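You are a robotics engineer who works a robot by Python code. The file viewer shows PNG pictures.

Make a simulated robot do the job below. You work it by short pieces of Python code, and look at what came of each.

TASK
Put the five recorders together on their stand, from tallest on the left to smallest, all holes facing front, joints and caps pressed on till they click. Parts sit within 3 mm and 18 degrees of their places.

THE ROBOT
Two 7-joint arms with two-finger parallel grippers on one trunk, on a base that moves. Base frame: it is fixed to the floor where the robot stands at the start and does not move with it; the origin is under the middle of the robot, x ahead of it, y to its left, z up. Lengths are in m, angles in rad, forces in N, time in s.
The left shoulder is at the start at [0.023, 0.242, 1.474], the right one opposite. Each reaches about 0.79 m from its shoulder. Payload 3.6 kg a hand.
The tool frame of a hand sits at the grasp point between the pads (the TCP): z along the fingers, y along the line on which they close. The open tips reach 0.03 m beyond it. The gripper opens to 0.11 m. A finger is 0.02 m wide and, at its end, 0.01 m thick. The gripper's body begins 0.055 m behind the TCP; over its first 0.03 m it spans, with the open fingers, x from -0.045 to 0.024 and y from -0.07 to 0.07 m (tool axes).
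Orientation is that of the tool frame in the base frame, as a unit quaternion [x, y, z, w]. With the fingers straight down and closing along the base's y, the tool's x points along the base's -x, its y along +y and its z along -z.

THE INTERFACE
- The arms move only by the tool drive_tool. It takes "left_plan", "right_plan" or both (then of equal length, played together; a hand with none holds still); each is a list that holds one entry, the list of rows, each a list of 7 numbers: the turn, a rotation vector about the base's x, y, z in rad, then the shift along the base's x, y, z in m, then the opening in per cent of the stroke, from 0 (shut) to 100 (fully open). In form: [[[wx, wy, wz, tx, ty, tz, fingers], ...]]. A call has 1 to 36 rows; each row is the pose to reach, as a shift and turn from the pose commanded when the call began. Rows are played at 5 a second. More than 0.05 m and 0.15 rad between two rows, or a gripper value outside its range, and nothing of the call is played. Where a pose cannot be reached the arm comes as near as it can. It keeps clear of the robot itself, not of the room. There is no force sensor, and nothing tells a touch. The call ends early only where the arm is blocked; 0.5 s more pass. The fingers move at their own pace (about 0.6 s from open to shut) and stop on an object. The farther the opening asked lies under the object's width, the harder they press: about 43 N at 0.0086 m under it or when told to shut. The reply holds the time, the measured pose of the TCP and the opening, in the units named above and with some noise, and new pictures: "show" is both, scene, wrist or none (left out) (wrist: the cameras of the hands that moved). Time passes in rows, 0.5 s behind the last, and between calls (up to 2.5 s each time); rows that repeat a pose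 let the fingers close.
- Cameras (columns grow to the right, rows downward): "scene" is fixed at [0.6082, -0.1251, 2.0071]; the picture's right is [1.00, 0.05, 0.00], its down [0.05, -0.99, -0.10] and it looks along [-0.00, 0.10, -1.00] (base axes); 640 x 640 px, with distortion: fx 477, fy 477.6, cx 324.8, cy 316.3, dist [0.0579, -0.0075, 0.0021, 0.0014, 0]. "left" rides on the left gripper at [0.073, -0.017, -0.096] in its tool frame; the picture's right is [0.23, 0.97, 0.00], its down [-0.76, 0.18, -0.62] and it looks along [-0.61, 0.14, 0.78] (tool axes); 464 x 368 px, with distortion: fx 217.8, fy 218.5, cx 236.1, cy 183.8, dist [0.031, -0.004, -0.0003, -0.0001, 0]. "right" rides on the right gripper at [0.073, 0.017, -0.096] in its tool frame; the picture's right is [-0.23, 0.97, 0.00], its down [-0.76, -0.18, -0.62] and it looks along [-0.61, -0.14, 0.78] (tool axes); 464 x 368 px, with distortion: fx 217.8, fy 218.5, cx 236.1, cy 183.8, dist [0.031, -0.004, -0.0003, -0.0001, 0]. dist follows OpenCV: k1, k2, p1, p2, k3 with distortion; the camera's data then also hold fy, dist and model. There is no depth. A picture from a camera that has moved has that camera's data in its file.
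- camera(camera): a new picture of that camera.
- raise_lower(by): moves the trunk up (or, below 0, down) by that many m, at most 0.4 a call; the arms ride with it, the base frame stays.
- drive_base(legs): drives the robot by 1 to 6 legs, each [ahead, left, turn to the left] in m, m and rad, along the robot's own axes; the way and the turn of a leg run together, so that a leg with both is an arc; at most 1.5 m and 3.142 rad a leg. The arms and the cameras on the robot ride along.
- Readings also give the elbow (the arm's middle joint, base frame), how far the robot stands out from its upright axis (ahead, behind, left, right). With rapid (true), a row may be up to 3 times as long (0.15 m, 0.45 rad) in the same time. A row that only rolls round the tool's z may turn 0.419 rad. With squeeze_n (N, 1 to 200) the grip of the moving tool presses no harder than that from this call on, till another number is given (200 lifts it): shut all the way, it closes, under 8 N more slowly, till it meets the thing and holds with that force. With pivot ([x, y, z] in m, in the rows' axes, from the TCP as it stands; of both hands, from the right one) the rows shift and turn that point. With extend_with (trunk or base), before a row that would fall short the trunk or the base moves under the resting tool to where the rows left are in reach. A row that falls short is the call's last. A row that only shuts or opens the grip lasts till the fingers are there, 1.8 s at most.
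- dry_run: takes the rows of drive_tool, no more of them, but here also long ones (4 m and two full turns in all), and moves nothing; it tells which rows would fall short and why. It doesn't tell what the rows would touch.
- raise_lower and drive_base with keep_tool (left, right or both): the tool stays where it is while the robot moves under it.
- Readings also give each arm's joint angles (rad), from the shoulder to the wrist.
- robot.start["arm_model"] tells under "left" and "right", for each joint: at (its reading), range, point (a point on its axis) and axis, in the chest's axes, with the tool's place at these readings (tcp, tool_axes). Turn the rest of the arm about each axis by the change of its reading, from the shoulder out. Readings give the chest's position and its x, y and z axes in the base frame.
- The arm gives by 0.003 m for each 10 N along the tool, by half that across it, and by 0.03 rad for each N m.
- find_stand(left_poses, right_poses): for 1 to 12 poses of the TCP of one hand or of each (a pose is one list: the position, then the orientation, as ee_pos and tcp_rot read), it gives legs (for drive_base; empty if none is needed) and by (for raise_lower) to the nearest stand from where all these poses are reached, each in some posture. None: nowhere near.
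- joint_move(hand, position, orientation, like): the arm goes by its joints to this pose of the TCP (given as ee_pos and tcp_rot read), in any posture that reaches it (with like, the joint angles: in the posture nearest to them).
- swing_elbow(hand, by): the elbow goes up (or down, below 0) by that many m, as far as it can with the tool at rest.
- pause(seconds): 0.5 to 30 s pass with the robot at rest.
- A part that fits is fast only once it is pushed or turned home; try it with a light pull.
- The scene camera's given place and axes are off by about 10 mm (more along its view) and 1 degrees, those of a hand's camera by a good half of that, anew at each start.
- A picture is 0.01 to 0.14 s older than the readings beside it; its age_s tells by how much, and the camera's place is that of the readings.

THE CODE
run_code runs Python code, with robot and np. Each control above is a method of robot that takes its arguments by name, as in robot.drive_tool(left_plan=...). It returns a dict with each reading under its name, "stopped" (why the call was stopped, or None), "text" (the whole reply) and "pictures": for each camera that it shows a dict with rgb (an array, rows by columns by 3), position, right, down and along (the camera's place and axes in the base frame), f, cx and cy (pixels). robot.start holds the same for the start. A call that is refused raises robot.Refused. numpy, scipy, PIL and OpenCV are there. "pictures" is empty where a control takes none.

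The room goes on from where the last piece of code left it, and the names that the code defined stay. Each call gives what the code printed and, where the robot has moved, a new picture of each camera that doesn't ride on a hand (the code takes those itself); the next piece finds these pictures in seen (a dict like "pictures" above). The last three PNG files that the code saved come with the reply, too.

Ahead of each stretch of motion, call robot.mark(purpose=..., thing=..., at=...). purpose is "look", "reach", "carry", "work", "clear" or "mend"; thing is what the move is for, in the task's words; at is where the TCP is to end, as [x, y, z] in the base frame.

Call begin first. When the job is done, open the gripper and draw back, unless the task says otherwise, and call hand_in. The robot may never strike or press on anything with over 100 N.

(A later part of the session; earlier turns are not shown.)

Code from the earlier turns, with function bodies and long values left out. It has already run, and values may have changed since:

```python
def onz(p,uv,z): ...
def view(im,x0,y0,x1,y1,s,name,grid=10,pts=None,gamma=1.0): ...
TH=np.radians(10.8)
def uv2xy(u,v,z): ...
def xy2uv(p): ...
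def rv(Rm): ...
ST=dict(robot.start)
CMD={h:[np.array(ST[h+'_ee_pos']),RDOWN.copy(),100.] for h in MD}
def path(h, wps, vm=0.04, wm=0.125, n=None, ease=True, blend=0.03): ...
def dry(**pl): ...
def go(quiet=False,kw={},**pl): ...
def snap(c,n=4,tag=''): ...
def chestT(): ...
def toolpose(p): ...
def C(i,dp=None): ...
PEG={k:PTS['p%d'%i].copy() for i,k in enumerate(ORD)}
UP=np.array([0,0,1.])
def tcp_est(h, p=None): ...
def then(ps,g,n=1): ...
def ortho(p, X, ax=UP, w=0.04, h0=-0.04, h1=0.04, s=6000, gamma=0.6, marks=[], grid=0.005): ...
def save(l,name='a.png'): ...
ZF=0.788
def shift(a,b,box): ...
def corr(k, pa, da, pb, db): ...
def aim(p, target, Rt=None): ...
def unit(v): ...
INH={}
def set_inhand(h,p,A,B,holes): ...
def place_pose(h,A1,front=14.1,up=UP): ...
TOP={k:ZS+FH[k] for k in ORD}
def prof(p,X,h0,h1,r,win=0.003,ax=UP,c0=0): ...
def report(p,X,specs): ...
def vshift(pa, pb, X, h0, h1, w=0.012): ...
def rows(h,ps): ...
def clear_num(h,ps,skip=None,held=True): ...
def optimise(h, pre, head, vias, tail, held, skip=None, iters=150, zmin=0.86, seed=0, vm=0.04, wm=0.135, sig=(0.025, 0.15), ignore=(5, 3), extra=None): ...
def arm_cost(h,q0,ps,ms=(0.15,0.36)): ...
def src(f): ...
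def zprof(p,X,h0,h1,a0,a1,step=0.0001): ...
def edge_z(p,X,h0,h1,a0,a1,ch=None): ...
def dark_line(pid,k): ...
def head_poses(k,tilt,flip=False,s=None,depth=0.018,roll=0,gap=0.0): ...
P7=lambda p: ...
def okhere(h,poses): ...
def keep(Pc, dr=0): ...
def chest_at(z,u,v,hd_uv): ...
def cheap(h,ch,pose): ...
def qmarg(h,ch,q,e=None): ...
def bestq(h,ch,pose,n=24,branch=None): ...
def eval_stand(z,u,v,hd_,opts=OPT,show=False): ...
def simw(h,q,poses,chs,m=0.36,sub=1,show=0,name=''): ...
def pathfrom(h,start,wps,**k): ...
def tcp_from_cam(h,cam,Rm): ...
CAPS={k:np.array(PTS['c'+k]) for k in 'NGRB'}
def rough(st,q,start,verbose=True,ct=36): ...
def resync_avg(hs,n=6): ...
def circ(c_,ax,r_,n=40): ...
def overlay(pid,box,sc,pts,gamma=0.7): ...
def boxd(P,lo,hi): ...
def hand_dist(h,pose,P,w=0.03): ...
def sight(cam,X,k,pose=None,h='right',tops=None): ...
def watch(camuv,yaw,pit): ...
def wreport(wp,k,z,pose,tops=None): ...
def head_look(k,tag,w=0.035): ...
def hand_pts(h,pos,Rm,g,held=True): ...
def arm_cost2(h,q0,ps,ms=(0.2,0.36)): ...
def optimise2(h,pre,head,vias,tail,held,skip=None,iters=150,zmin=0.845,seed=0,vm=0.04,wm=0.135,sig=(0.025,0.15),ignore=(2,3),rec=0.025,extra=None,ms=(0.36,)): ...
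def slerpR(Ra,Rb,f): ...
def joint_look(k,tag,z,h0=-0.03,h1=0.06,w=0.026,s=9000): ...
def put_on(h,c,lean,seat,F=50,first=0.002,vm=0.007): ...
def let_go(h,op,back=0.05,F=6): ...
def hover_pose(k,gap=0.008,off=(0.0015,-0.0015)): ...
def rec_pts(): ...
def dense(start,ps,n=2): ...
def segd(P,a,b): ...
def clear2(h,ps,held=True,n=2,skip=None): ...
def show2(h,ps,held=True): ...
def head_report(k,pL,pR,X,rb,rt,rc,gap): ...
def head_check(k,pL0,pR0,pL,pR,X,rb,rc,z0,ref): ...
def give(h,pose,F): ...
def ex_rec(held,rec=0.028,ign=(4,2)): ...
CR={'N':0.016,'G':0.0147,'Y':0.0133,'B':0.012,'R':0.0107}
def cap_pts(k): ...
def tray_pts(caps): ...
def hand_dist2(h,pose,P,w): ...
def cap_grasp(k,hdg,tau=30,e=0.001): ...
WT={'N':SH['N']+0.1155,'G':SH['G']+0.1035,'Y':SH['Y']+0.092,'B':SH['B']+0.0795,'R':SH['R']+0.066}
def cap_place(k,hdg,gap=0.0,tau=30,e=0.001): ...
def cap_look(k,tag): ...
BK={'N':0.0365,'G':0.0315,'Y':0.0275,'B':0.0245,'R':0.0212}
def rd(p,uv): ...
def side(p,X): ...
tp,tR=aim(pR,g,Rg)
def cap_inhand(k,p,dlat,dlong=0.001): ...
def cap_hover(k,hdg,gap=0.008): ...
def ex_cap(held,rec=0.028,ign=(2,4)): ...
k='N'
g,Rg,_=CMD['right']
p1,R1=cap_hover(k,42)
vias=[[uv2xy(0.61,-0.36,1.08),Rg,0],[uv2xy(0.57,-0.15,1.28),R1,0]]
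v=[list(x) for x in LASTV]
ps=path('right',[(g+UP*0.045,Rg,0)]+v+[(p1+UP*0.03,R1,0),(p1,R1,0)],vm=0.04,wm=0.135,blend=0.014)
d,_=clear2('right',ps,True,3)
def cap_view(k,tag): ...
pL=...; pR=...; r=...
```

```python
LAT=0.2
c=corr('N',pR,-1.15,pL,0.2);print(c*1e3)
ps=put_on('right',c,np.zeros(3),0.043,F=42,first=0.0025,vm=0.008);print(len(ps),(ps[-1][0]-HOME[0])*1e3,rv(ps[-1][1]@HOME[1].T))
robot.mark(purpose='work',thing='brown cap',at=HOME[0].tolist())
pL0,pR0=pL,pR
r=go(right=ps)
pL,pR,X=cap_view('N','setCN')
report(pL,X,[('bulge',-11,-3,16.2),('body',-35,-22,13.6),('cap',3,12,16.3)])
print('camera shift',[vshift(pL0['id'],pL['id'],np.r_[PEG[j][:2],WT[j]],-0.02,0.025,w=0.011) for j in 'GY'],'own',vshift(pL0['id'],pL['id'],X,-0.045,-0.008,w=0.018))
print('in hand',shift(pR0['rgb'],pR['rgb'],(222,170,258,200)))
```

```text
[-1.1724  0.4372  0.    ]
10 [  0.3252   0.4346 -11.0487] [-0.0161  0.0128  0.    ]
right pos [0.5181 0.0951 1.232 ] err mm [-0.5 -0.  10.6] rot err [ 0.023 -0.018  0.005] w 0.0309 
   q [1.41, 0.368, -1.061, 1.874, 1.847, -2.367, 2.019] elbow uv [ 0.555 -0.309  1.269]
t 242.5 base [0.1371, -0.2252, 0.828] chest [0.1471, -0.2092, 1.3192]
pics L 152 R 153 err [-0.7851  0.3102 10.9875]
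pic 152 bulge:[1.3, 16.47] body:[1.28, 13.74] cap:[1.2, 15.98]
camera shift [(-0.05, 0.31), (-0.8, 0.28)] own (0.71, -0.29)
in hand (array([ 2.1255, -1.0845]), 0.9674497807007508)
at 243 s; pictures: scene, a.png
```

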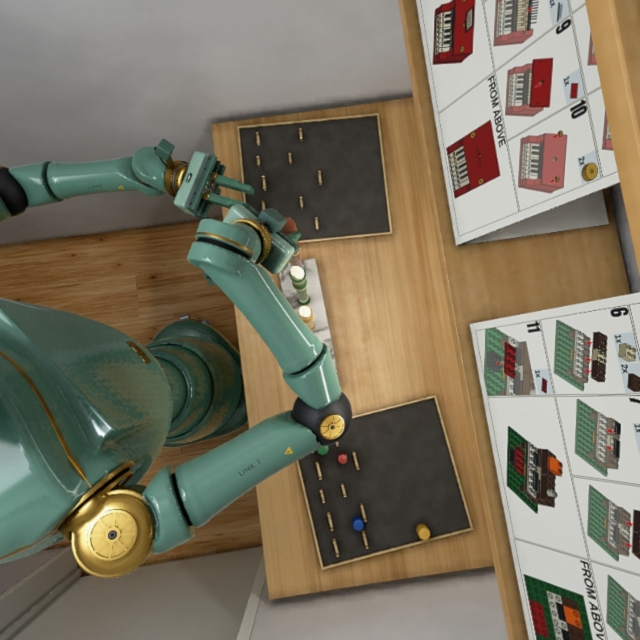

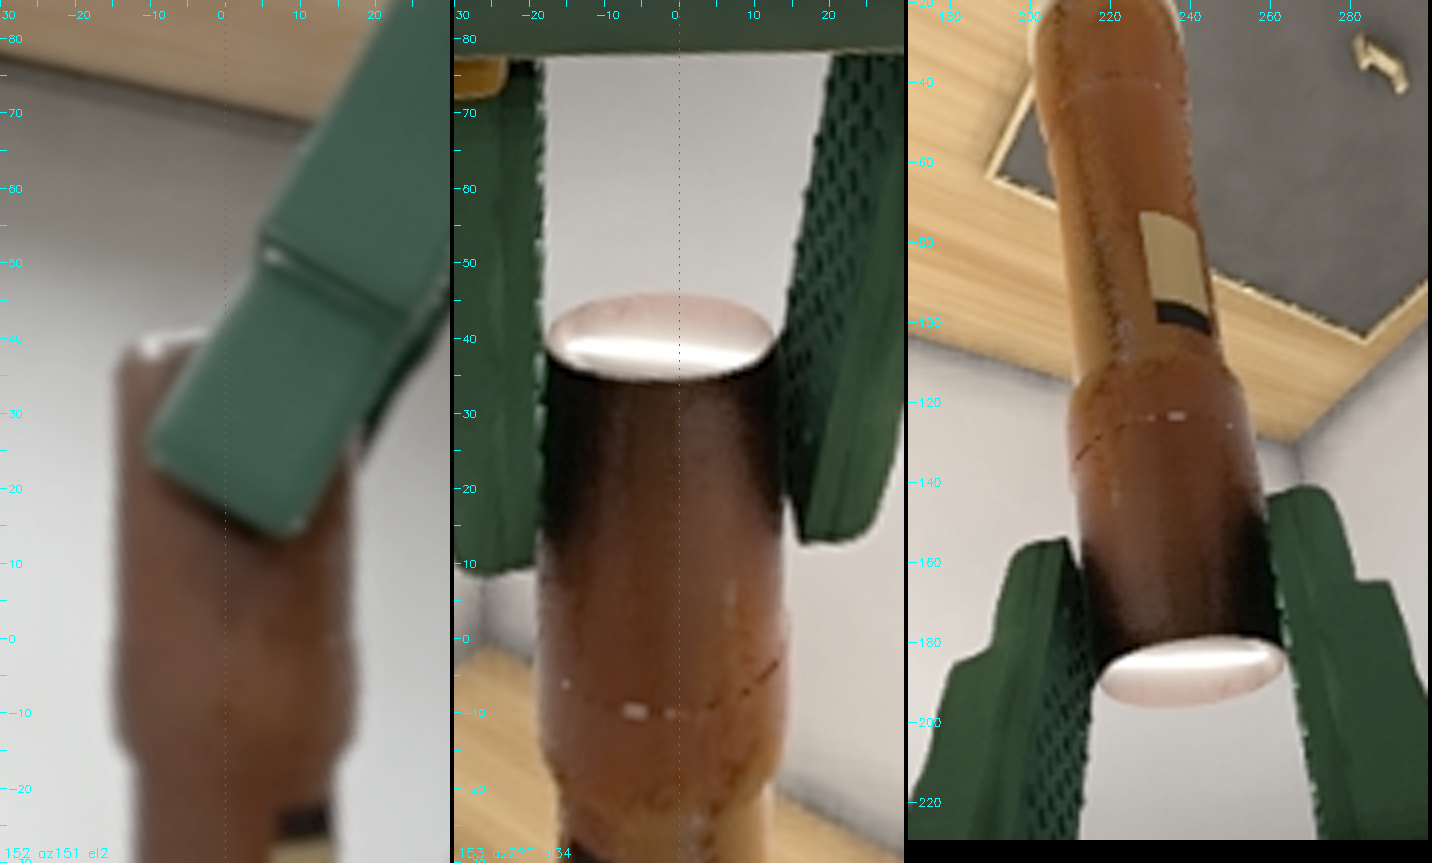

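```python
def let_go_cap(op,up=0.035,F=5):
    u=give('right',HOME,F);p0,R0=u[0],u[1];pre=[u,[p0,R0,op],[p0,R0,op]];a=p0-R0[:,2]*0.018+UP*(up-0.0156)
    return pre,[a,R0,op]
pre,a=let_go_cap(39,up=0.04);INH_last=INH['right'];INH['right']=None
TOP['N']=WT['N']+0.0395
g,Rg=cap_grasp('G',-8);qn=np.array(ST['right_joint angles'])
vias=[[uv2xy(0.61,-0.20,1.22),a[1],38],[uv2xy(0.61,-0.38,0.98),slerpR(a[1],Rg,0.5),36]]
ps=optimise2('right',pre,[a],vias,[(g+UP*0.04,Rg,36)],False,iters=220,ignore=(2,3),rec=0.02,extra=ex_cap(False,0.028,(6,1)),wm=0.14,ms=(0.15,0.36),zmin=0.85,sig=(0.025,0.1))
show2('right',ps,False);Q,_=simw('right',ST['right_joint angles'],ps,chestT(),show=4);print('low',np.round(clear_num('right',ps,held=False)[-6:,0],3));r=dry(right=ps)
save([overlay(149,(260,0,420,120),5,cap_pts('G')),overlay(149,(140,20,260,140),5,cap_pts('R'))])
```

```text
cost 2.09 -> 0.77
   m0.15 j 0.093 fold 0.023 reach 0.250 keep 0.208 wall 0.053 tab 0.329 sing 0.105 err 0.000 dq 0.22 q [ 0.2   1.33 -1.24  2.17  0.45 -1.42  2.57]
   m0.36 j 0.093 fold 0.023 reach 0.250 keep 0.208 wall 0.053 tab 0.329 sing 0.105 err 0.000 dq 0.22 q [ 0.2   1.33 -1.24  2.17  0.45 -1.42  2.57]
  vias [[0.585, -0.205, 1.271], [0.607, -0.382, 1.008]]
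N-17 N-11 N2 N2 N4 N12 N26 G56 G72 G96 Y90 B76 B58 R56 R34 R33 R45 R45 R49 R55 R66 R80 R91
forearm min 0.099
    0 [ 1.41  0.37 -1.06  1.87  1.86 -2.37  2.02] elb [ 0.56 -0.31  1.27]
    4 [ 1.54  0.42 -1.08  1.89  2.04 -2.41  2.1 ] elb [ 0.56 -0.32  1.31]
    8 [ 1.56  0.88 -1.03  2.12  2.32 -2.42  2.07] elb [ 0.58 -0.46  1.32]
   12 [ 1.11  1.23 -0.88  2.32  2.01 -2.19  1.89] elb [ 0.53 -0.57  1.27]
   16 [ 0.65  1.47 -0.94  2.3   1.43 -1.63  1.71] elb [ 0.49 -0.63  1.28]
   20 [ 0.3   1.41 -1.19  2.25  0.65 -1.39  2.33] elb [ 0.47 -0.64  1.25]
   22 [ 0.2   1.33 -1.24  2.17  0.45 -1.42  2.57] elb [ 0.46 -0.64  1.22]
low [0.972 0.939 0.907 0.876 0.849 0.838]
dry: every row is in reach
at 243 s; pictures: scene, a.png
```

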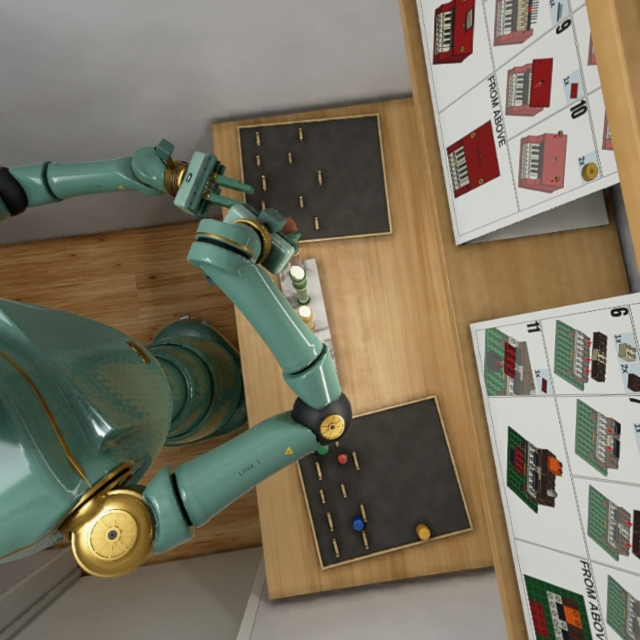

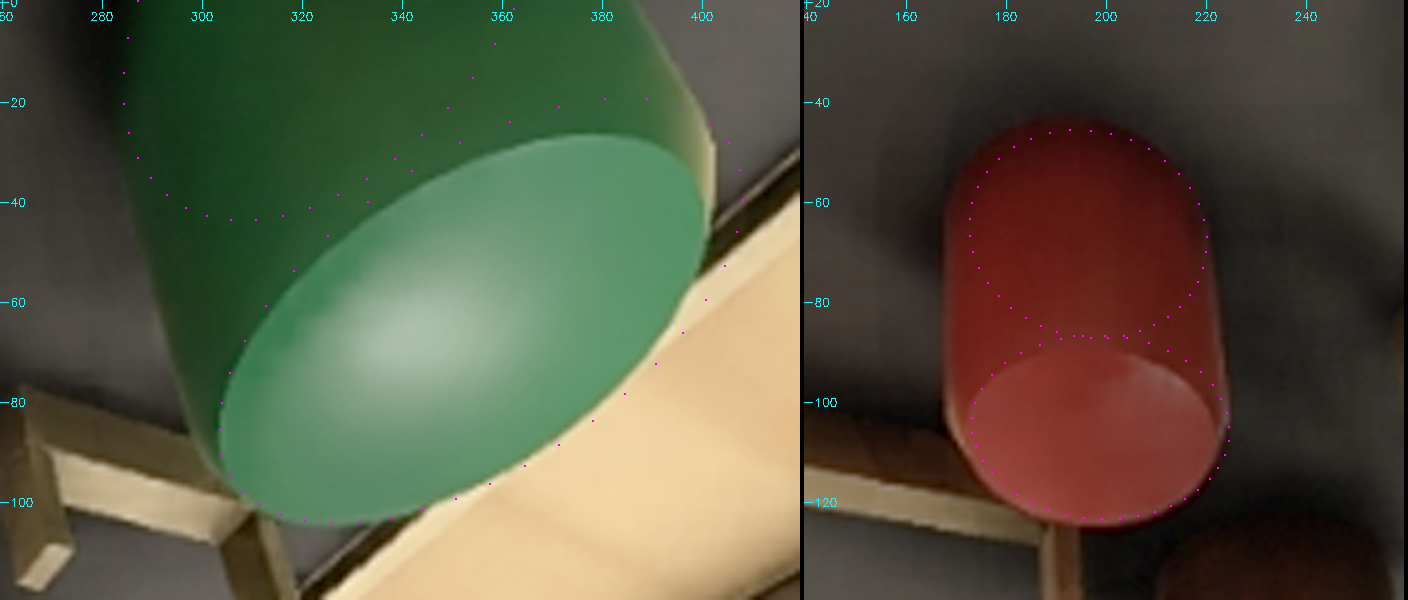

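```python
psG=ps;gG=g
CP={'G':(-8,30,30),'Y':(-30,22,15),'B':(-12,13,5),'R':(10,11,10)}   # pick heading, tilt, place heading
q=Q[-1];cur=ps[-1];ch=chestT()
def run(name,wps):
    global q,cur
    ps_=pathfrom('right',cur,wps,blend=0.018);Q_,mm=simw('right',q,ps_,ch,name='%-8s n%2d'%(name,len(ps_)));q=Q_[-1];cur=ps_[-1]
for k in 'GYBR':
    hp,tau,hq=CP[k];g,Rg=cap_grasp(k,hp,tau);p,Rp=cap_place(k,hq,0.0,tau)
    run(k+' reach',([] if k=='G' else [(uv2xy(0.64,-0.33,cur[0][2]-0.05),cur[1],36),(g+UP*0.04,Rg,36)])+[(g,Rg,36)])
    run(k+' carry',[(g+UP*0.045,Rg,0),(uv2xy(0.64,-0.36,(g[2]+p[2])/2+0.05),slerpR(Rg,Rp,0.6),0),(p+UP*0.07,Rp,0),(p,Rp,0),(p+UP*0.04,Rp,36)])
```

```text
G reach  n 3 j 0.094 fold 0.092 reach 0.282 keep 0.217 wall 0.060 tab 0.301 sing 0.263 err 0.000 q [ 0.19  1.23 -1.27  2.03  0.37 -1.35  2.56] elb [ 0.46 -0.63  1.19]
G carry  n21 j 0.070 fold 0.011 reach 0.289 keep 0.200 wall 0.045 tab 0.313 sing 0.085 err 0.000 q [ 1.44  0.53 -1.12  2.07  2.02 -2.5   2.4 ] elb [ 0.57 -0.36  1.28]
Y reach  n22 j 0.073 fold 0.021 reach 0.064 keep 0.236 wall 0.038 tab 0.310 sing 0.084 err 0.000 q [ 0.25  1.23 -0.93  0.94  1.42 -0.64  1.2 ] elb [ 0.47 -0.62  1.2 ]
Y carry  n22 j 0.057 fold 0.039 reach 0.081 keep 0.200 wall 0.043 tab 0.327 sing 0.076 err 0.000 q [ 1.41  0.7  -1.19  2.16  2.14 -2.49  2.66] elb [ 0.58 -0.41  1.27]
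B reach  n19 j 0.076 fold 0.042 reach 0.192 keep 0.225 wall 0.033 tab 0.351 sing 0.010 err 0.000 q [ 0.19  1.54 -1.34  1.58  0.88 -0.34  1.68] elb [ 0.46 -0.66  1.28]
B carry  n19 j 0.055 fold 0.057 reach 0.203 keep 0.202 wall 0.033 tab 0.338 sing 0.013 err 0.000 q [ 1.25  0.9  -1.1   2.22  2.18 -2.43  2.67] elb [ 0.57 -0.47  1.25]
R reach  n14 j 0.083 fold 0.062 reach 0.235 keep 0.230 wall 0.045 tab 0.338 sing 0.109 err 0.000 q [ 0.05  1.35 -0.91  1.8   0.95 -0.82  1.45] elb [ 0.46 -0.64  1.23]
R carry  n15 j 0.144 fold 0.025 reach 0.247 keep 0.203 wall 0.045 tab 0.318 sing 0.132 err 0.000 q [ 0.86  1.11 -0.82  2.34  1.98 -2.26  2.32] elb [ 0.53 -0.55  1.22]
at 243 s; pictures: none, as the robot has not moved
```

```python
robot.mark(purpose='clear',thing='brown cap',at=a[0].tolist())
r=go(right=psG[:2])
robot.mark(purpose='reach',thing='green cap',at=gG.tolist())
r=go(right=psG[3:])
pR=cap_look('G','preCG');pL=snap('left',6,'afterCN');X=np.r_[PEG['N'][:2],WT['N']]
report(pR,np.r_[CAPS['G'][:2],ZF],[('low',10,16,15),('high',22,30,15)])
report(pL,X,[('body',-60,-40,13.6),('bulge',-11,-3,16.2),('cap',20,32,16)])
save([view(pL['rgb'],200,0,464,300,2.2,None,grid=40,gamma=0.7),ortho(C(pL),X,w=0.025,h0=-0.03,h1=0.05,s=8000,gamma=0.7)],'b.png')
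```

```text
right pos [0.5173 0.0953 1.2296] err mm [-1.   0.5 -1.6] rot err [-0.001 -0.     0.004] w 0.0432 
   q [1.417, 0.368, -1.07, 1.871, 1.857, -2.363, 2.021] elbow uv [ 0.56  -0.307  1.268]
t 243.3 base [0.1371, -0.2252, 0.828] chest [0.1481, -0.2097, 1.3184]
right pos [ 0.6009 -0.3228  0.8667] err mm [ 0.7  0.9 -2.3] rot err [-0.001 -0.003  0.003] w 0.0402 
   q [0.258, 1.326, -1.312, 2.175, 0.449, -1.426, 2.594] elbow uv [ 0.466 -0.634  1.217]
t 247.9 base [0.1371, -0.2252, 0.828] chest [0.1486, -0.2095, 1.3181]
pic 154 [ 0.6163  1.6562 -2.4678]
pic 154 low:[-0.27, 14.25] high:[-0.88, 14.81]
pic 155 body:[0.15, 14.6] bulge:[1.0, 16.32] cap:[0.87, 15.75]
at 248 s; pictures: scene, a.png, b.png
```

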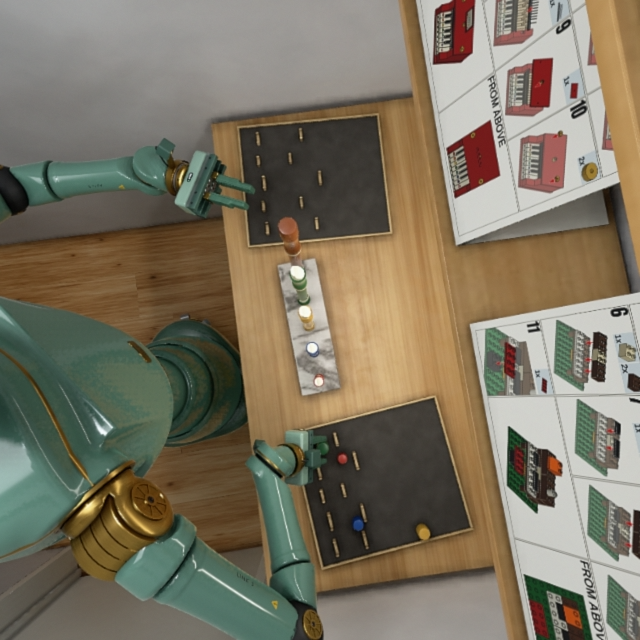

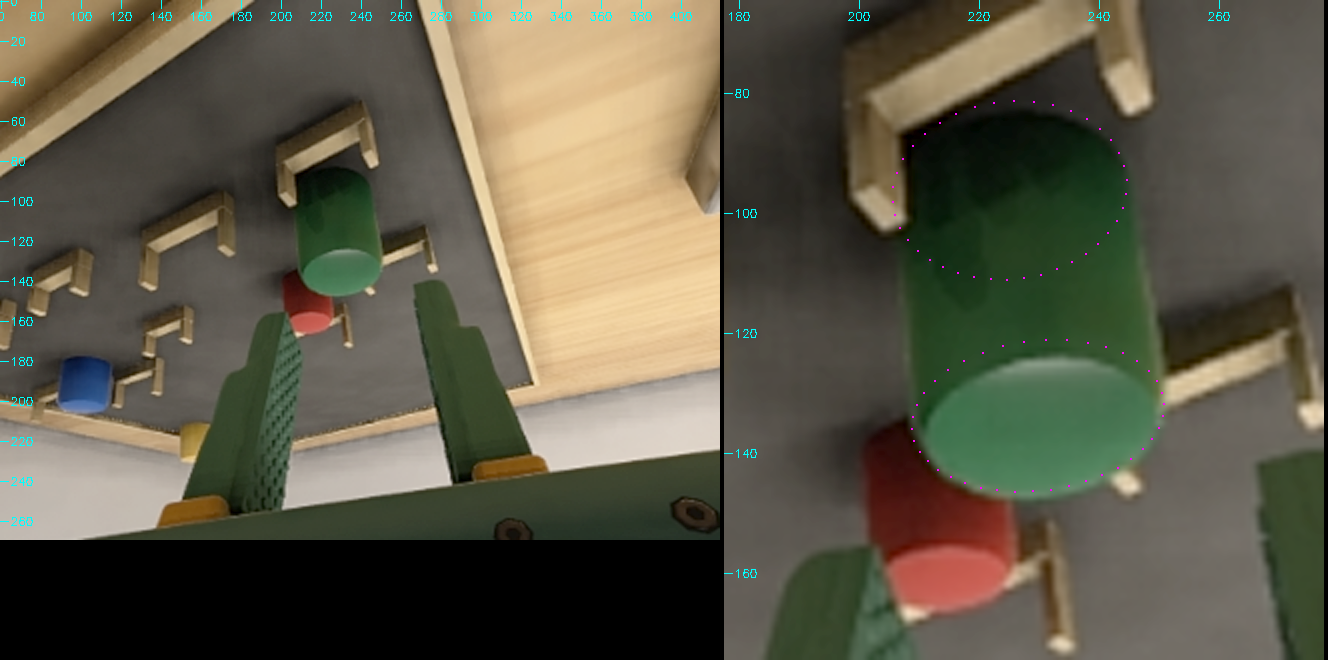

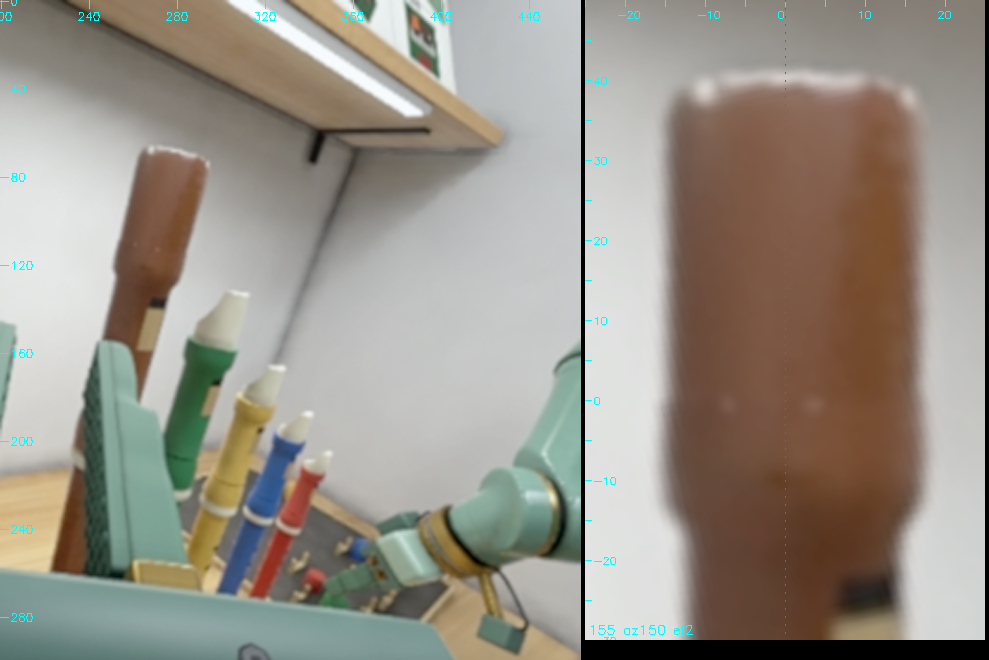

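```python
TOP['N']=WT['N']+0.041
def cap_fix(k,p,uv,lat=None):
    new=np.ravel(onz(C(p),uv,CAPS[k][2]));print('shift',(new-CAPS[k])*1e3);CAPS[k]=new
    h_=CAPS[k][2]-ZF;X=np.r_[new[:2],ZF];e=[prof(p,X,h_*a_,h_*b_,CR[k]+0.0002) for a_,b_ in ((0.3,0.5),(0.65,0.9))];print(e)
    CAPS[k]=new+side(p,new)*1e-3*(np.mean([x[0] for x in e]) if lat is None else lat)
cap_fix('G',pR,(230.4,135.6))
g,Rg=cap_grasp('G',-8,30);tp,tR=aim(pR,g,Rg);print(tp-CMD['right'][0],np.degrees(rv(tR@CMD['right'][1].T)))
P,T=tray_pts('R');d=np.minimum(hand_dist2('right',(g,Rg),P,0.040),hand_dist2('right',(g,Rg),P,0.029));print(d.min(),T[d.argmin()])
robot.mark(purpose='reach',thing='green cap',at=tp.tolist())
r=go(right=then(path('right',[(tp,tR,36)],vm=0.02),0,1))
pR=cap_look('G','gripCG');report(pR,np.r_[CAPS['G'][:2],ZF],[('low',3,10,15)])
```

```text
shift [1.1042 0.2275 0.    ]
[(np.float64(0.04), np.float64(14.34)), (np.float64(-0.6), np.float64(14.94))]
[-0.0001 -0.002  -0.0374] [-0.0599  0.0679 -0.1456]
0.006963550266236976 post3
right pos [ 0.6013 -0.3258  0.8304] err mm [ 1.3 -0.2 -1.2] rot err [-0.    -0.004  0.005] w 0.0307 
   q [0.23, 1.248, -1.325, 2.046, 0.372, -1.358, 2.587] elbow uv [ 0.462 -0.628  1.194]
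t 249.5 base [0.1371, -0.2252, 0.828] chest [0.1485, -0.2096, 1.3181]
pic 156 [ 0.5619 -0.0503 -1.0389]
pic 156 low:[0.93, 13.52]
at 250 s; pictures: scene, a.png
```

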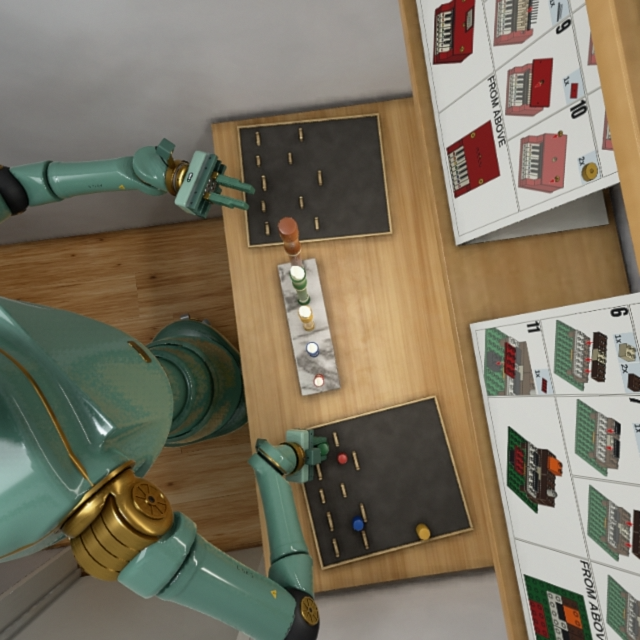

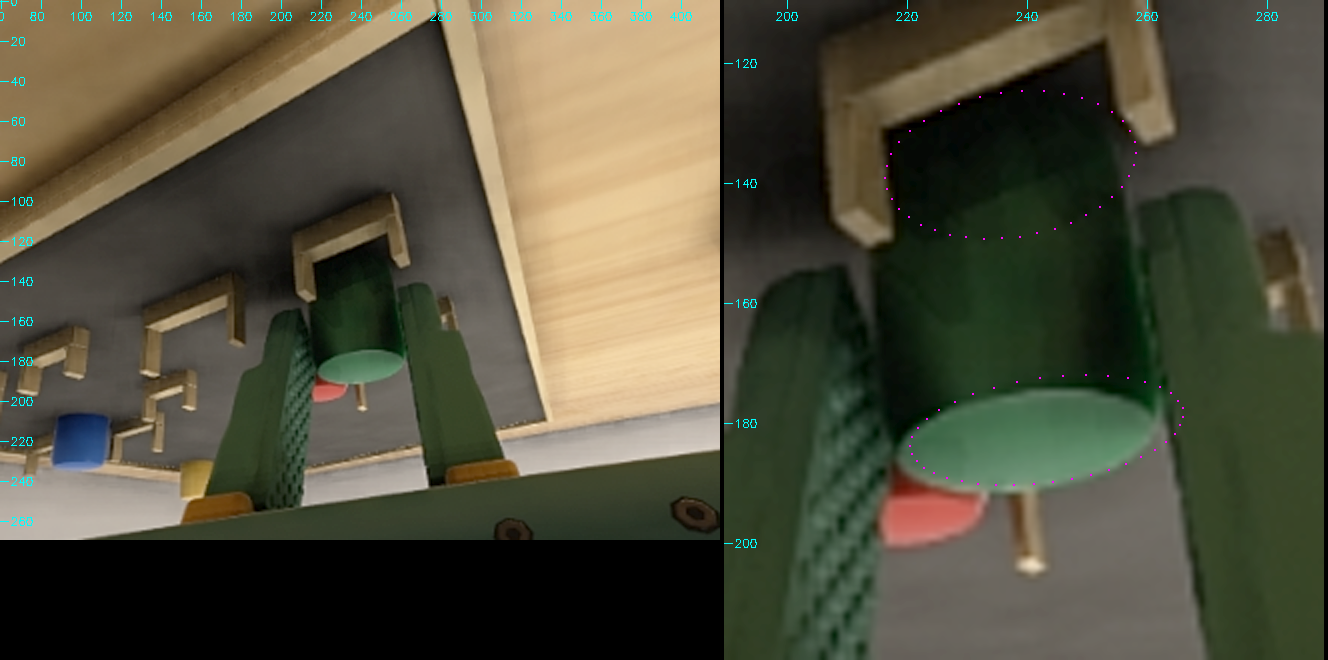

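```python
rr=robot.camera(camera='right');print({k_:v for k_,v in rr.items() if k_ not in('pictures','text')});print(rr['text'][:400])
p2=snap('right',6,'gripCG2');print(shift(pR['rgb'],p2['rgb'],(255,135,285,170)),shift(pR['rgb'],p2['rgb'],(190,150,215,185)))
def fingers_overlay(w):
    t,Rm=toolpose(p2);P=[]
    for s_ in (-1,1):
        for x in (-0.01,0.01): P.append(t+np.linspace([x,s_*w/2,0.03],[x,s_*w/2,-0.03],20)@Rm.T)
    return P
save([overlay(p2['id'],(180,100,300,220),6,fingers_overlay(0.0307),gamma=0.5),overlay(151,(180,100,300,220),6,[],gamma=0.5)])
```

```text
{'stopped': None, 'taken': ''}
taken
(array([-0.0144, -0.0031]), 0.9992364256079475) (array([-0.012 , -0.0072]), 0.9986420329913177)
at 250 s; pictures: a.png
```

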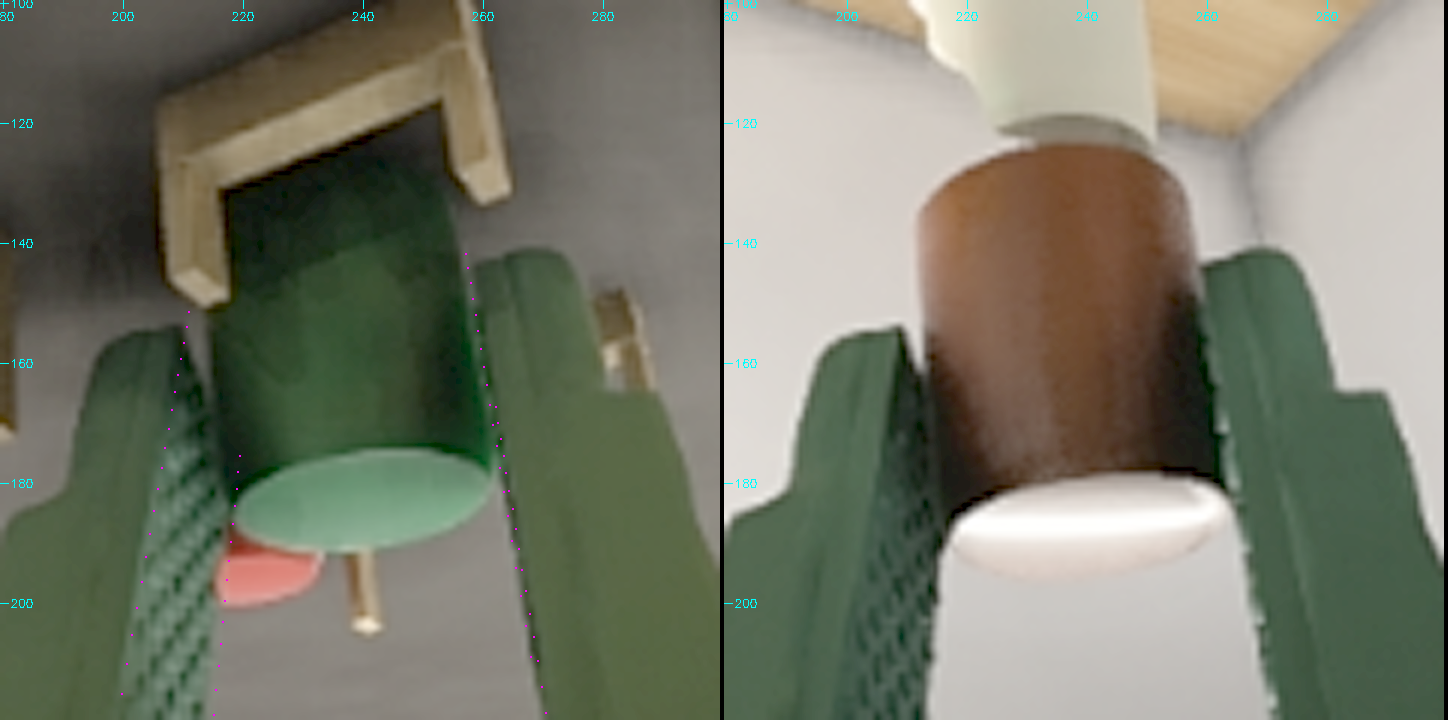

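```python
cap_inhand('G',p2,1.7,0.0015)
k='G';g,Rg,_=CMD['right'];p1,R1=cap_hover(k,30);print(xy2uv(p1),np.degrees(rv(R1@Rg.T)))
vias=[[uv2xy(0.61,-0.39,0.98),slerpR(Rg,R1,0.6),0],[uv2xy(0.59,-0.22,1.2),R1,0]]
ps=optimise2('right',[],[(g+UP*0.045,Rg,0)],vias,[(p1+UP*0.028,R1,0),(p1,R1,0)],True,iters=200,ignore=(2,3),rec=0.015,extra=lambda ps:ex_cap(True,0.028,(2,4))(ps)+100*max(0,0.018-clear2('right',ps[-5:-1],True,2)[0][1:].min()),ms=(0.15,0.36),sig=(0.025,0.08))
for x in ps:x[2]=0
show2('right',ps);Q,_=simw('right',ST['right_joint angles'],ps,chestT(),show=4);r=dry(right=ps)
print('hands',min(hand_dist('right',x,hand_pts('left',*CMD['left'],held=False)[0]).min() for x in ps),np.round([xy2uv(x[0]) for x in ps[:3]],4))
```

```text
{'A': array([0.0073, 0.0004, 0.045 ]), 'ax': array([-0.5016, -0.0018, -0.8651]), 'holes': array([ 0.865 ,  0.0082, -0.5016]), 'L': np.float64(0.0335263030188343)}
[ 0.5305 -0.0702  1.2238] [ 0.022  -0.188  38.6178]
cost 2.89 -> 0.65
   m0.15 j 0.087 fold 0.024 reach 0.289 keep 0.207 wall 0.046 tab 0.317 sing 0.105 err 0.000 dq 0.27 q [ 1.5   0.55 -1.18  2.08  2.   -2.41  2.37]
   m0.36 j 0.087 fold 0.024 reach 0.289 keep 0.207 wall 0.046 tab 0.317 sing 0.105 err 0.000 dq 0.27 q [ 1.5   0.55 -1.18  2.08  2.   -2.41  2.37]
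  vias [[0.612, -0.37, 0.977], [0.61, -0.203, 1.196]]
R97 R92 R75 R62 R52 R36 R29 R30 R32 R43 B44 B57 Y52 G49 G25 G23 N19 G8
forearm min 0.109
    0 [ 0.24  1.29 -1.31  2.11  0.42 -1.39  2.59] elb [ 0.46 -0.63  1.21]
    4 [ 0.5   1.55 -1.16  2.24  0.78 -1.03  1.83] elb [ 0.47 -0.65  1.29]
    8 [ 0.82  1.36 -0.92  2.34  1.42 -1.63  1.79] elb [ 0.51 -0.61  1.27]
   12 [ 1.31  0.94 -0.99  2.21  1.96 -2.28  2.17] elb [ 0.57 -0.49  1.27]
   16 [ 1.54  0.55 -1.19  2.07  2.04 -2.42  2.37] elb [ 0.58 -0.36  1.3 ]
   17 [ 1.5   0.55 -1.18  2.08  2.   -2.41  2.37] elb [ 0.57 -0.36  1.29]
dry: every row is in reach
hands 0.12693140163247213 [[ 0.5284 -0.4323  0.8494]
 [ 0.5352 -0.4272  0.8834]
 [ 0.5574 -0.4107  0.9112]]
at 250 s; pictures: scene
```

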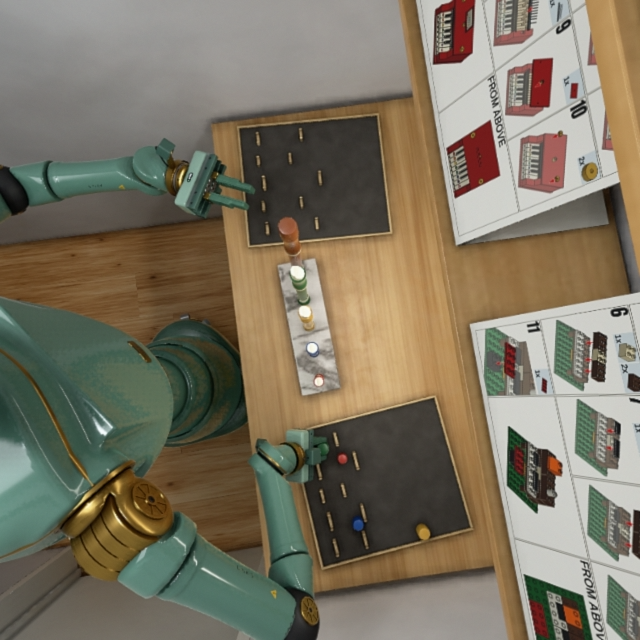

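```python
robot.mark(purpose='carry',thing='green cap',at=p1.tolist())
lift=path('right',[(g+UP*0.03,Rg,0)],n=2)
for x in lift:x[2]=0
r=go(right=lift)
p3=snap('right',4,'liftCG');print(shift(p2['rgb'],p3['rgb'],(222,168,258,196)))
save([overlay(p['id'],(180,100,300,220),6,[],gamma=0.5) for p in (p2,p3)])
```

```text
right pos [ 0.6006 -0.3258  0.8608] err mm [ 0.6 -0.2 -0.8] rot err [-0.002 -0.002  0.005] w 0.0307 
   q [0.234, 1.318, -1.3, 2.154, 0.428, -1.408, 2.588] elbow uv [ 0.467 -0.636  1.217]
t 250.3 base [0.1371, -0.2252, 0.828] chest [0.1485, -0.2096, 1.3181]
(array([ 0.0374, -0.0242]), 0.9661624693358161)
at 250 s; pictures: scene, a.png
```

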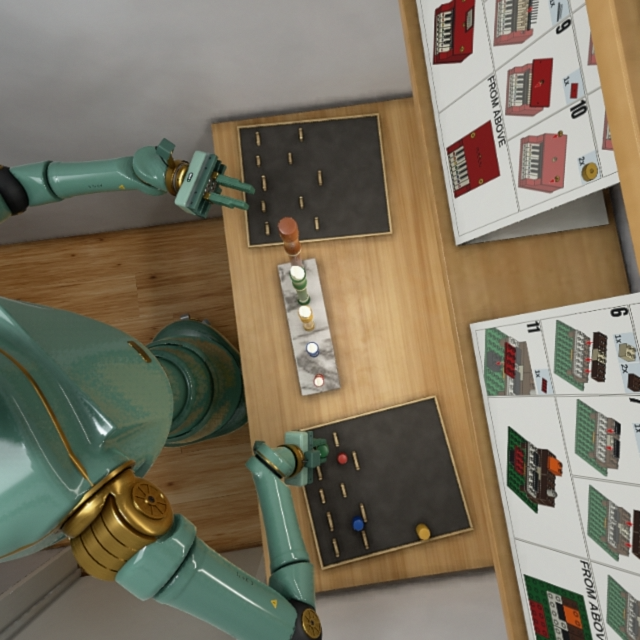

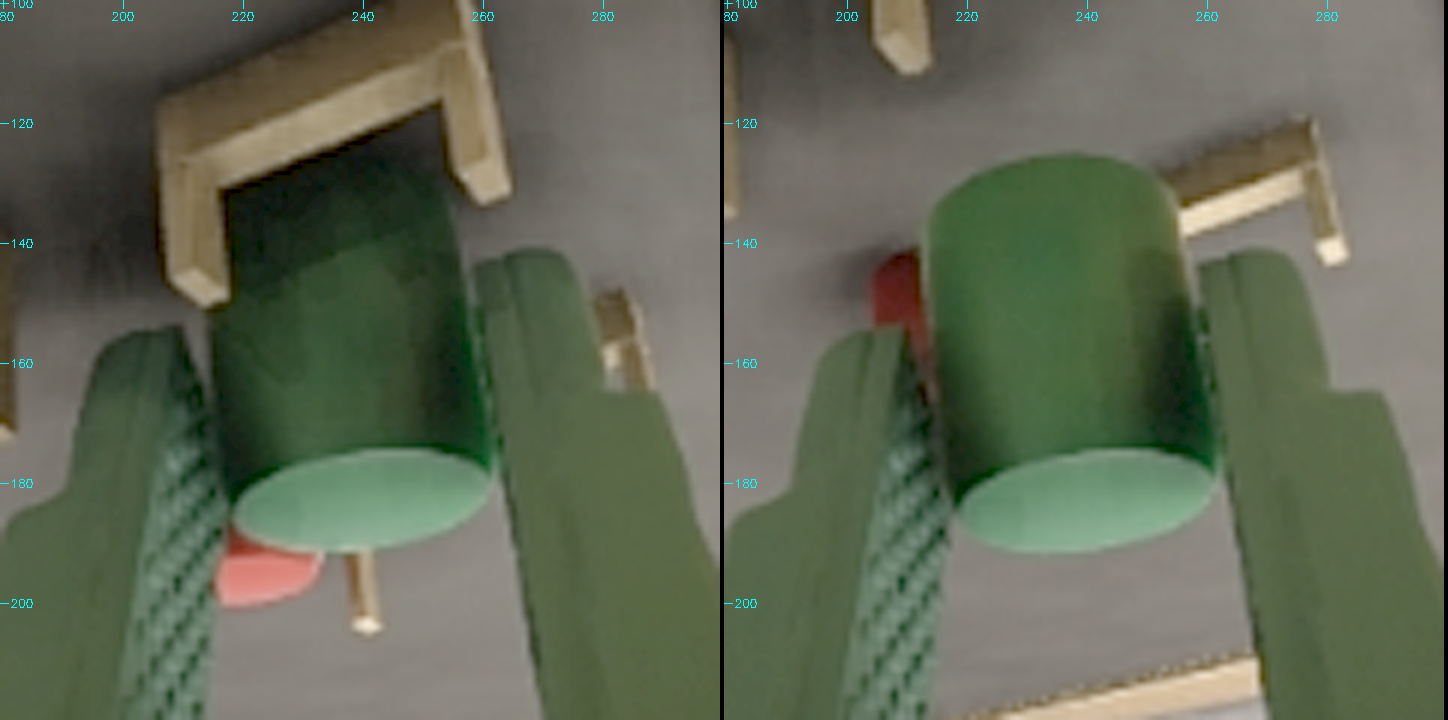

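```python
ps=path('right',[(g+UP*0.05,Rg,0)]+LASTV+[(p1+UP*0.028,R1,0),(p1,R1,0)],vm=0.04,wm=0.135,blend=0.016)
for x in ps:x[2]=0
show2('right',ps);r=dry(right=ps);d,_=clear2('right',ps,True,3)
def cap_report(k,pL,pR,X,gap=7):
    z0=BK[k]*1e3+gap;s_=CR[k]/0.016
    report(pL,X,[('bulge',-10*s_,-3,16.3*s_),('body',-36*s_,-22*s_,13.6*s_),('cap',z0+3,z0+10*s_,15.8*s_)])
    report(pR,X,[('bulge',-10*s_,-3,16.8*s_),('beak',1,8*s_,13.5*s_),('cap',z0+1,z0+8*s_,16.2*s_)])
if 'every row is in reach' in r['text'] and d[:-1].min()>0.012:
    r=go(right=ps)
    pL,pR,X=cap_view('G','overCG');cap_report('G',pL,pR,X)
```

```text
R96 R82 R67 R56 R45 R30 R29 R30 R37 B44 B45 B60 Y51 G44 G24 G23 N19 G8
forearm min 0.110
dry: every row is in reach
right pos [0.5349 0.0328 1.2218] err mm [ 0.7  2.4 -2. ] rot err [ 0.004 -0.003  0.006] w 0.0307 
   q [1.504, 0.562, -1.21, 2.086, 1.96, -2.368, 2.337] elbow uv [ 0.576 -0.362  1.298]
t 254.4 base [0.1371, -0.2252, 0.828] chest [0.149, -0.2078, 1.3212]
pics L 159 R 160 err [ 1.1691  1.9512 -1.6899]
pic 159 bulge:[0.64, 14.81] body:[0.75, 12.2] cap:[1.26, 14.5]
pic 160 bulge:[0.27, 15.2] beak:[0.45, 12.3] cap:[0.15, 15.01]
at 254 s; pictures: scene, a.png
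```

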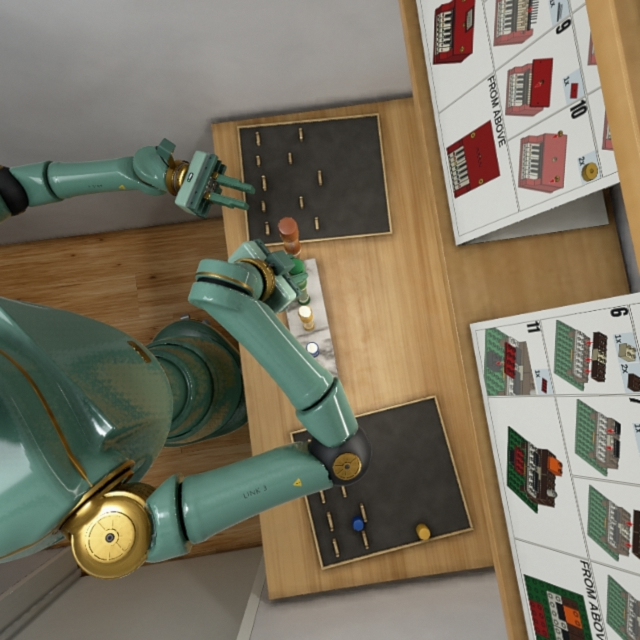

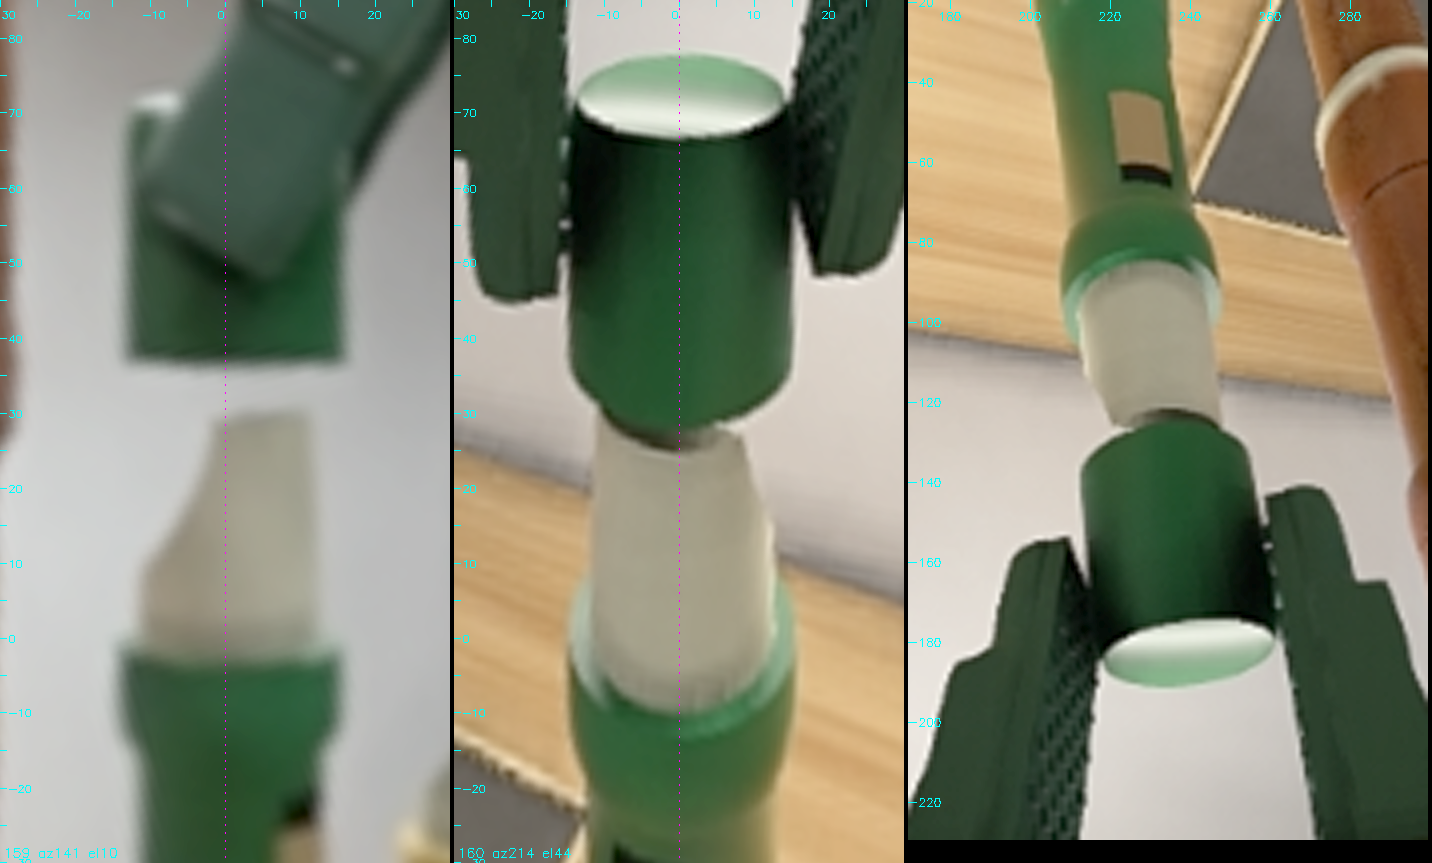

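```python
def cap_press(k,dR,dL,seat,F,thing,lean=np.zeros(3),ref='NY'):
    global pL,pR,pL0,pR0,X,r
    c=corr(k,pR,dR,pL,dL);print(c*1e3)
    ps=put_on('right',c,lean,seat,F=F,first=0.003,vm=0.008);print(len(ps),(ps[-1][0]-HOME[0])*1e3,rv(ps[-1][1]@HOME[1].T))
    robot.mark(purpose='work',thing=thing,at=HOME[0].tolist())
    pL0,pR0=pL,pR
    r=go(right=ps)
    pL,pR,X=cap_view(k,'setC'+k)
    print('camera shift',[vshift(pL0['id'],pL['id'],np.r_[PEG[j][:2],WT[j]],-0.02,0.025,w=0.011) for j in ref],'own',vshift(pL0['id'],pL['id'],X,-0.045,-0.008,w=0.016))
cap_press('G',0.1,-0.35,0.0385,40,'green cap')
```

```text
[0.3834 0.1386 0.    ]
10 [  0.3925   0.3423 -10.4901] [-0.0131  0.0144 -0.    ]
right pos [0.535  0.0318 1.1844] err mm [0.  0.9 9.6] rot err [ 0.017 -0.019  0.004] w 0.0307 
   q [1.389, 0.565, -1.208, 2.101, 1.827, -2.339, 2.306] elbow uv [ 0.575 -0.369  1.265]
t 256.6 base [0.1371, -0.2252, 0.828] chest [0.1469, -0.2092, 1.3207]
pics L 161 R 162 err [-0.4215  0.8911 10.1112]
camera shift [(-0.02, 0.09), (-0.21, 0.66)] own (1.04, 0.14)
at 257 s; pictures: scene, a.png
```

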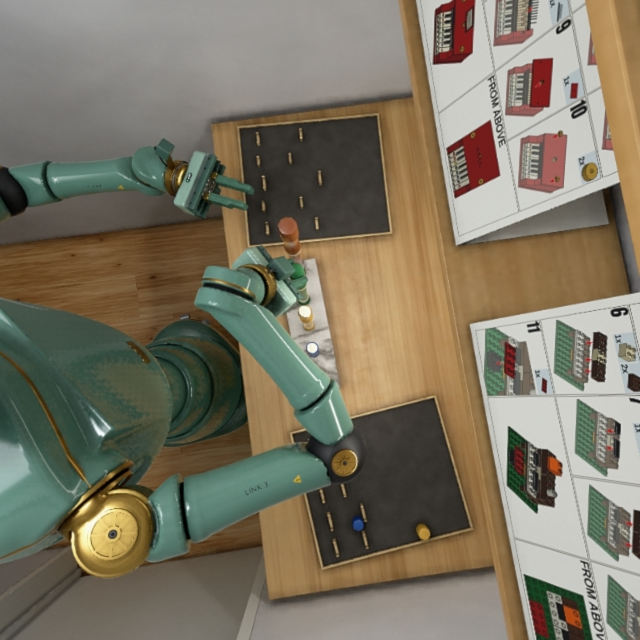

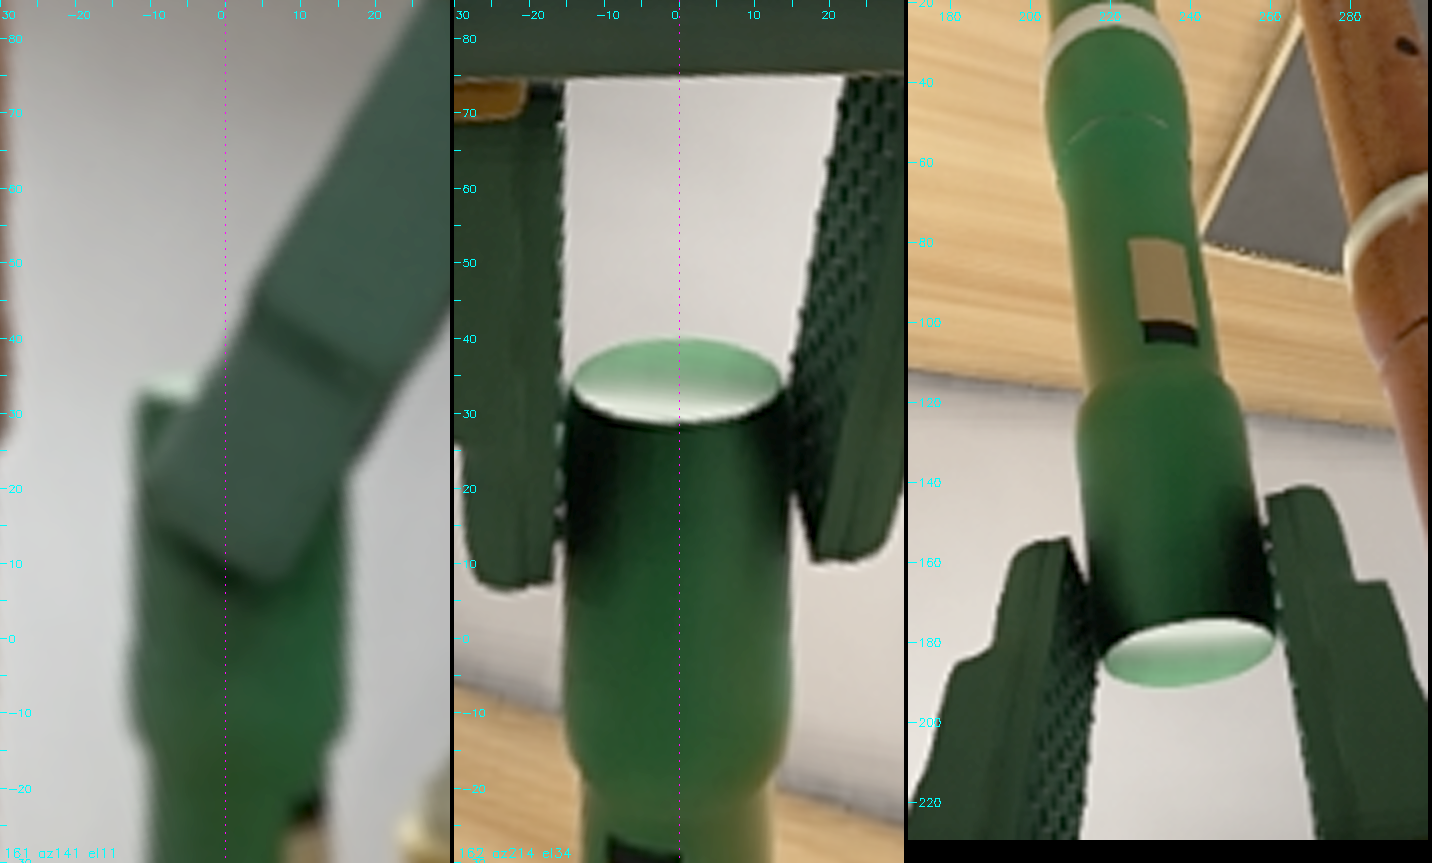

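```python
pre,a=let_go_cap(37,up=0.038);INH_last=INH['right'];INH['right']=None
TOP['G']=WT['G']+0.0355
g,Rg=cap_grasp('Y',-28,24)
vias=[[uv2xy(0.63,-0.26,1.16),a[1],36],[uv2xy(0.69,-0.50,0.97),slerpR(a[1],Rg,0.6),35]]
ps=optimise2('right',pre,[a],vias,[(g+UP*0.04,Rg,34)],False,iters=200,ignore=(2,3),rec=0.02,extra=ex_cap(False,0.028,(6,1)),wm=0.14,ms=(0.15,0.36),zmin=0.85,sig=(0.025,0.1))
show2('right',ps,False);Q,_=simw('right',ST['right_joint angles'],ps,chestT(),show=4);print('low',np.round(clear_num('right',ps,held=False)[-6:,0],3));r=dry(right=ps+[[g,Rg,34]])
simw('right',Q[-1],[[g,Rg,34]],chestT(),name='grasp',sub=3);
```

```text
cost 1.77 -> 0.83
   m0.15 j 0.114 fold 0.033 reach 0.105 keep 0.205 wall 0.030 tab 0.364 sing 0.060 err 0.000 dq 0.17 q [ 0.56  1.41 -1.41  1.14  1.37 -0.54  1.39]
   m0.36 j 0.114 fold 0.033 reach 0.105 keep 0.205 wall 0.030 tab 0.364 sing 0.060 err 0.000 dq 0.17 q [ 0.56  1.41 -1.41  1.14  1.37 -0.54  1.39]
  vias [[0.652, -0.345, 1.197], [0.67, -0.482, 1.012]]
G-15 G-9 G4 G4 G2 G7 G21 Y43 Y57 Y86 B100 B123 R139 R136 R137 R124 R119 R120 R130 R149 R174 R201 R229 R256 R276
forearm min 0.126
    0 [ 1.39  0.57 -1.21  2.1   1.83 -2.34  2.31] elb [ 0.57 -0.37  1.27]
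    4 [ 1.51  0.62 -1.21  2.14  1.99 -2.37  2.37] elb [ 0.58 -0.38  1.3 ]
    8 [ 1.28  1.12 -0.97  2.31  1.96 -2.21  2.07] elb [ 0.55 -0.54  1.28]
   12 [ 0.98  1.6  -0.84  2.26  1.74 -1.68  1.63] elb [ 0.47 -0.65  1.33]
   16 [ 0.77  1.7  -1.14  2.14  1.32 -1.32  1.91] elb [ 0.45 -0.66  1.34]
   20 [ 0.64  1.62 -1.33  1.72  1.14 -0.88  1.83] elb [ 0.46 -0.66  1.31]
   24 [ 0.56  1.41 -1.41  1.14  1.37 -0.54  1.39] elb [ 0.48 -0.63  1.25]
low [0.936 0.912 0.889 0.865 0.844 0.836]
dry: every row is in reach
grasp j 0.332 fold 0.278 reach 0.070 keep 0.301 wall 0.082 tab 0.329 sing 0.041 err 0.000 q [ 0.53  1.28 -1.42  0.97  1.42 -0.47  1.29] elb [ 0.49 -0.61  1.22]
at 257 s; pictures: scene
```

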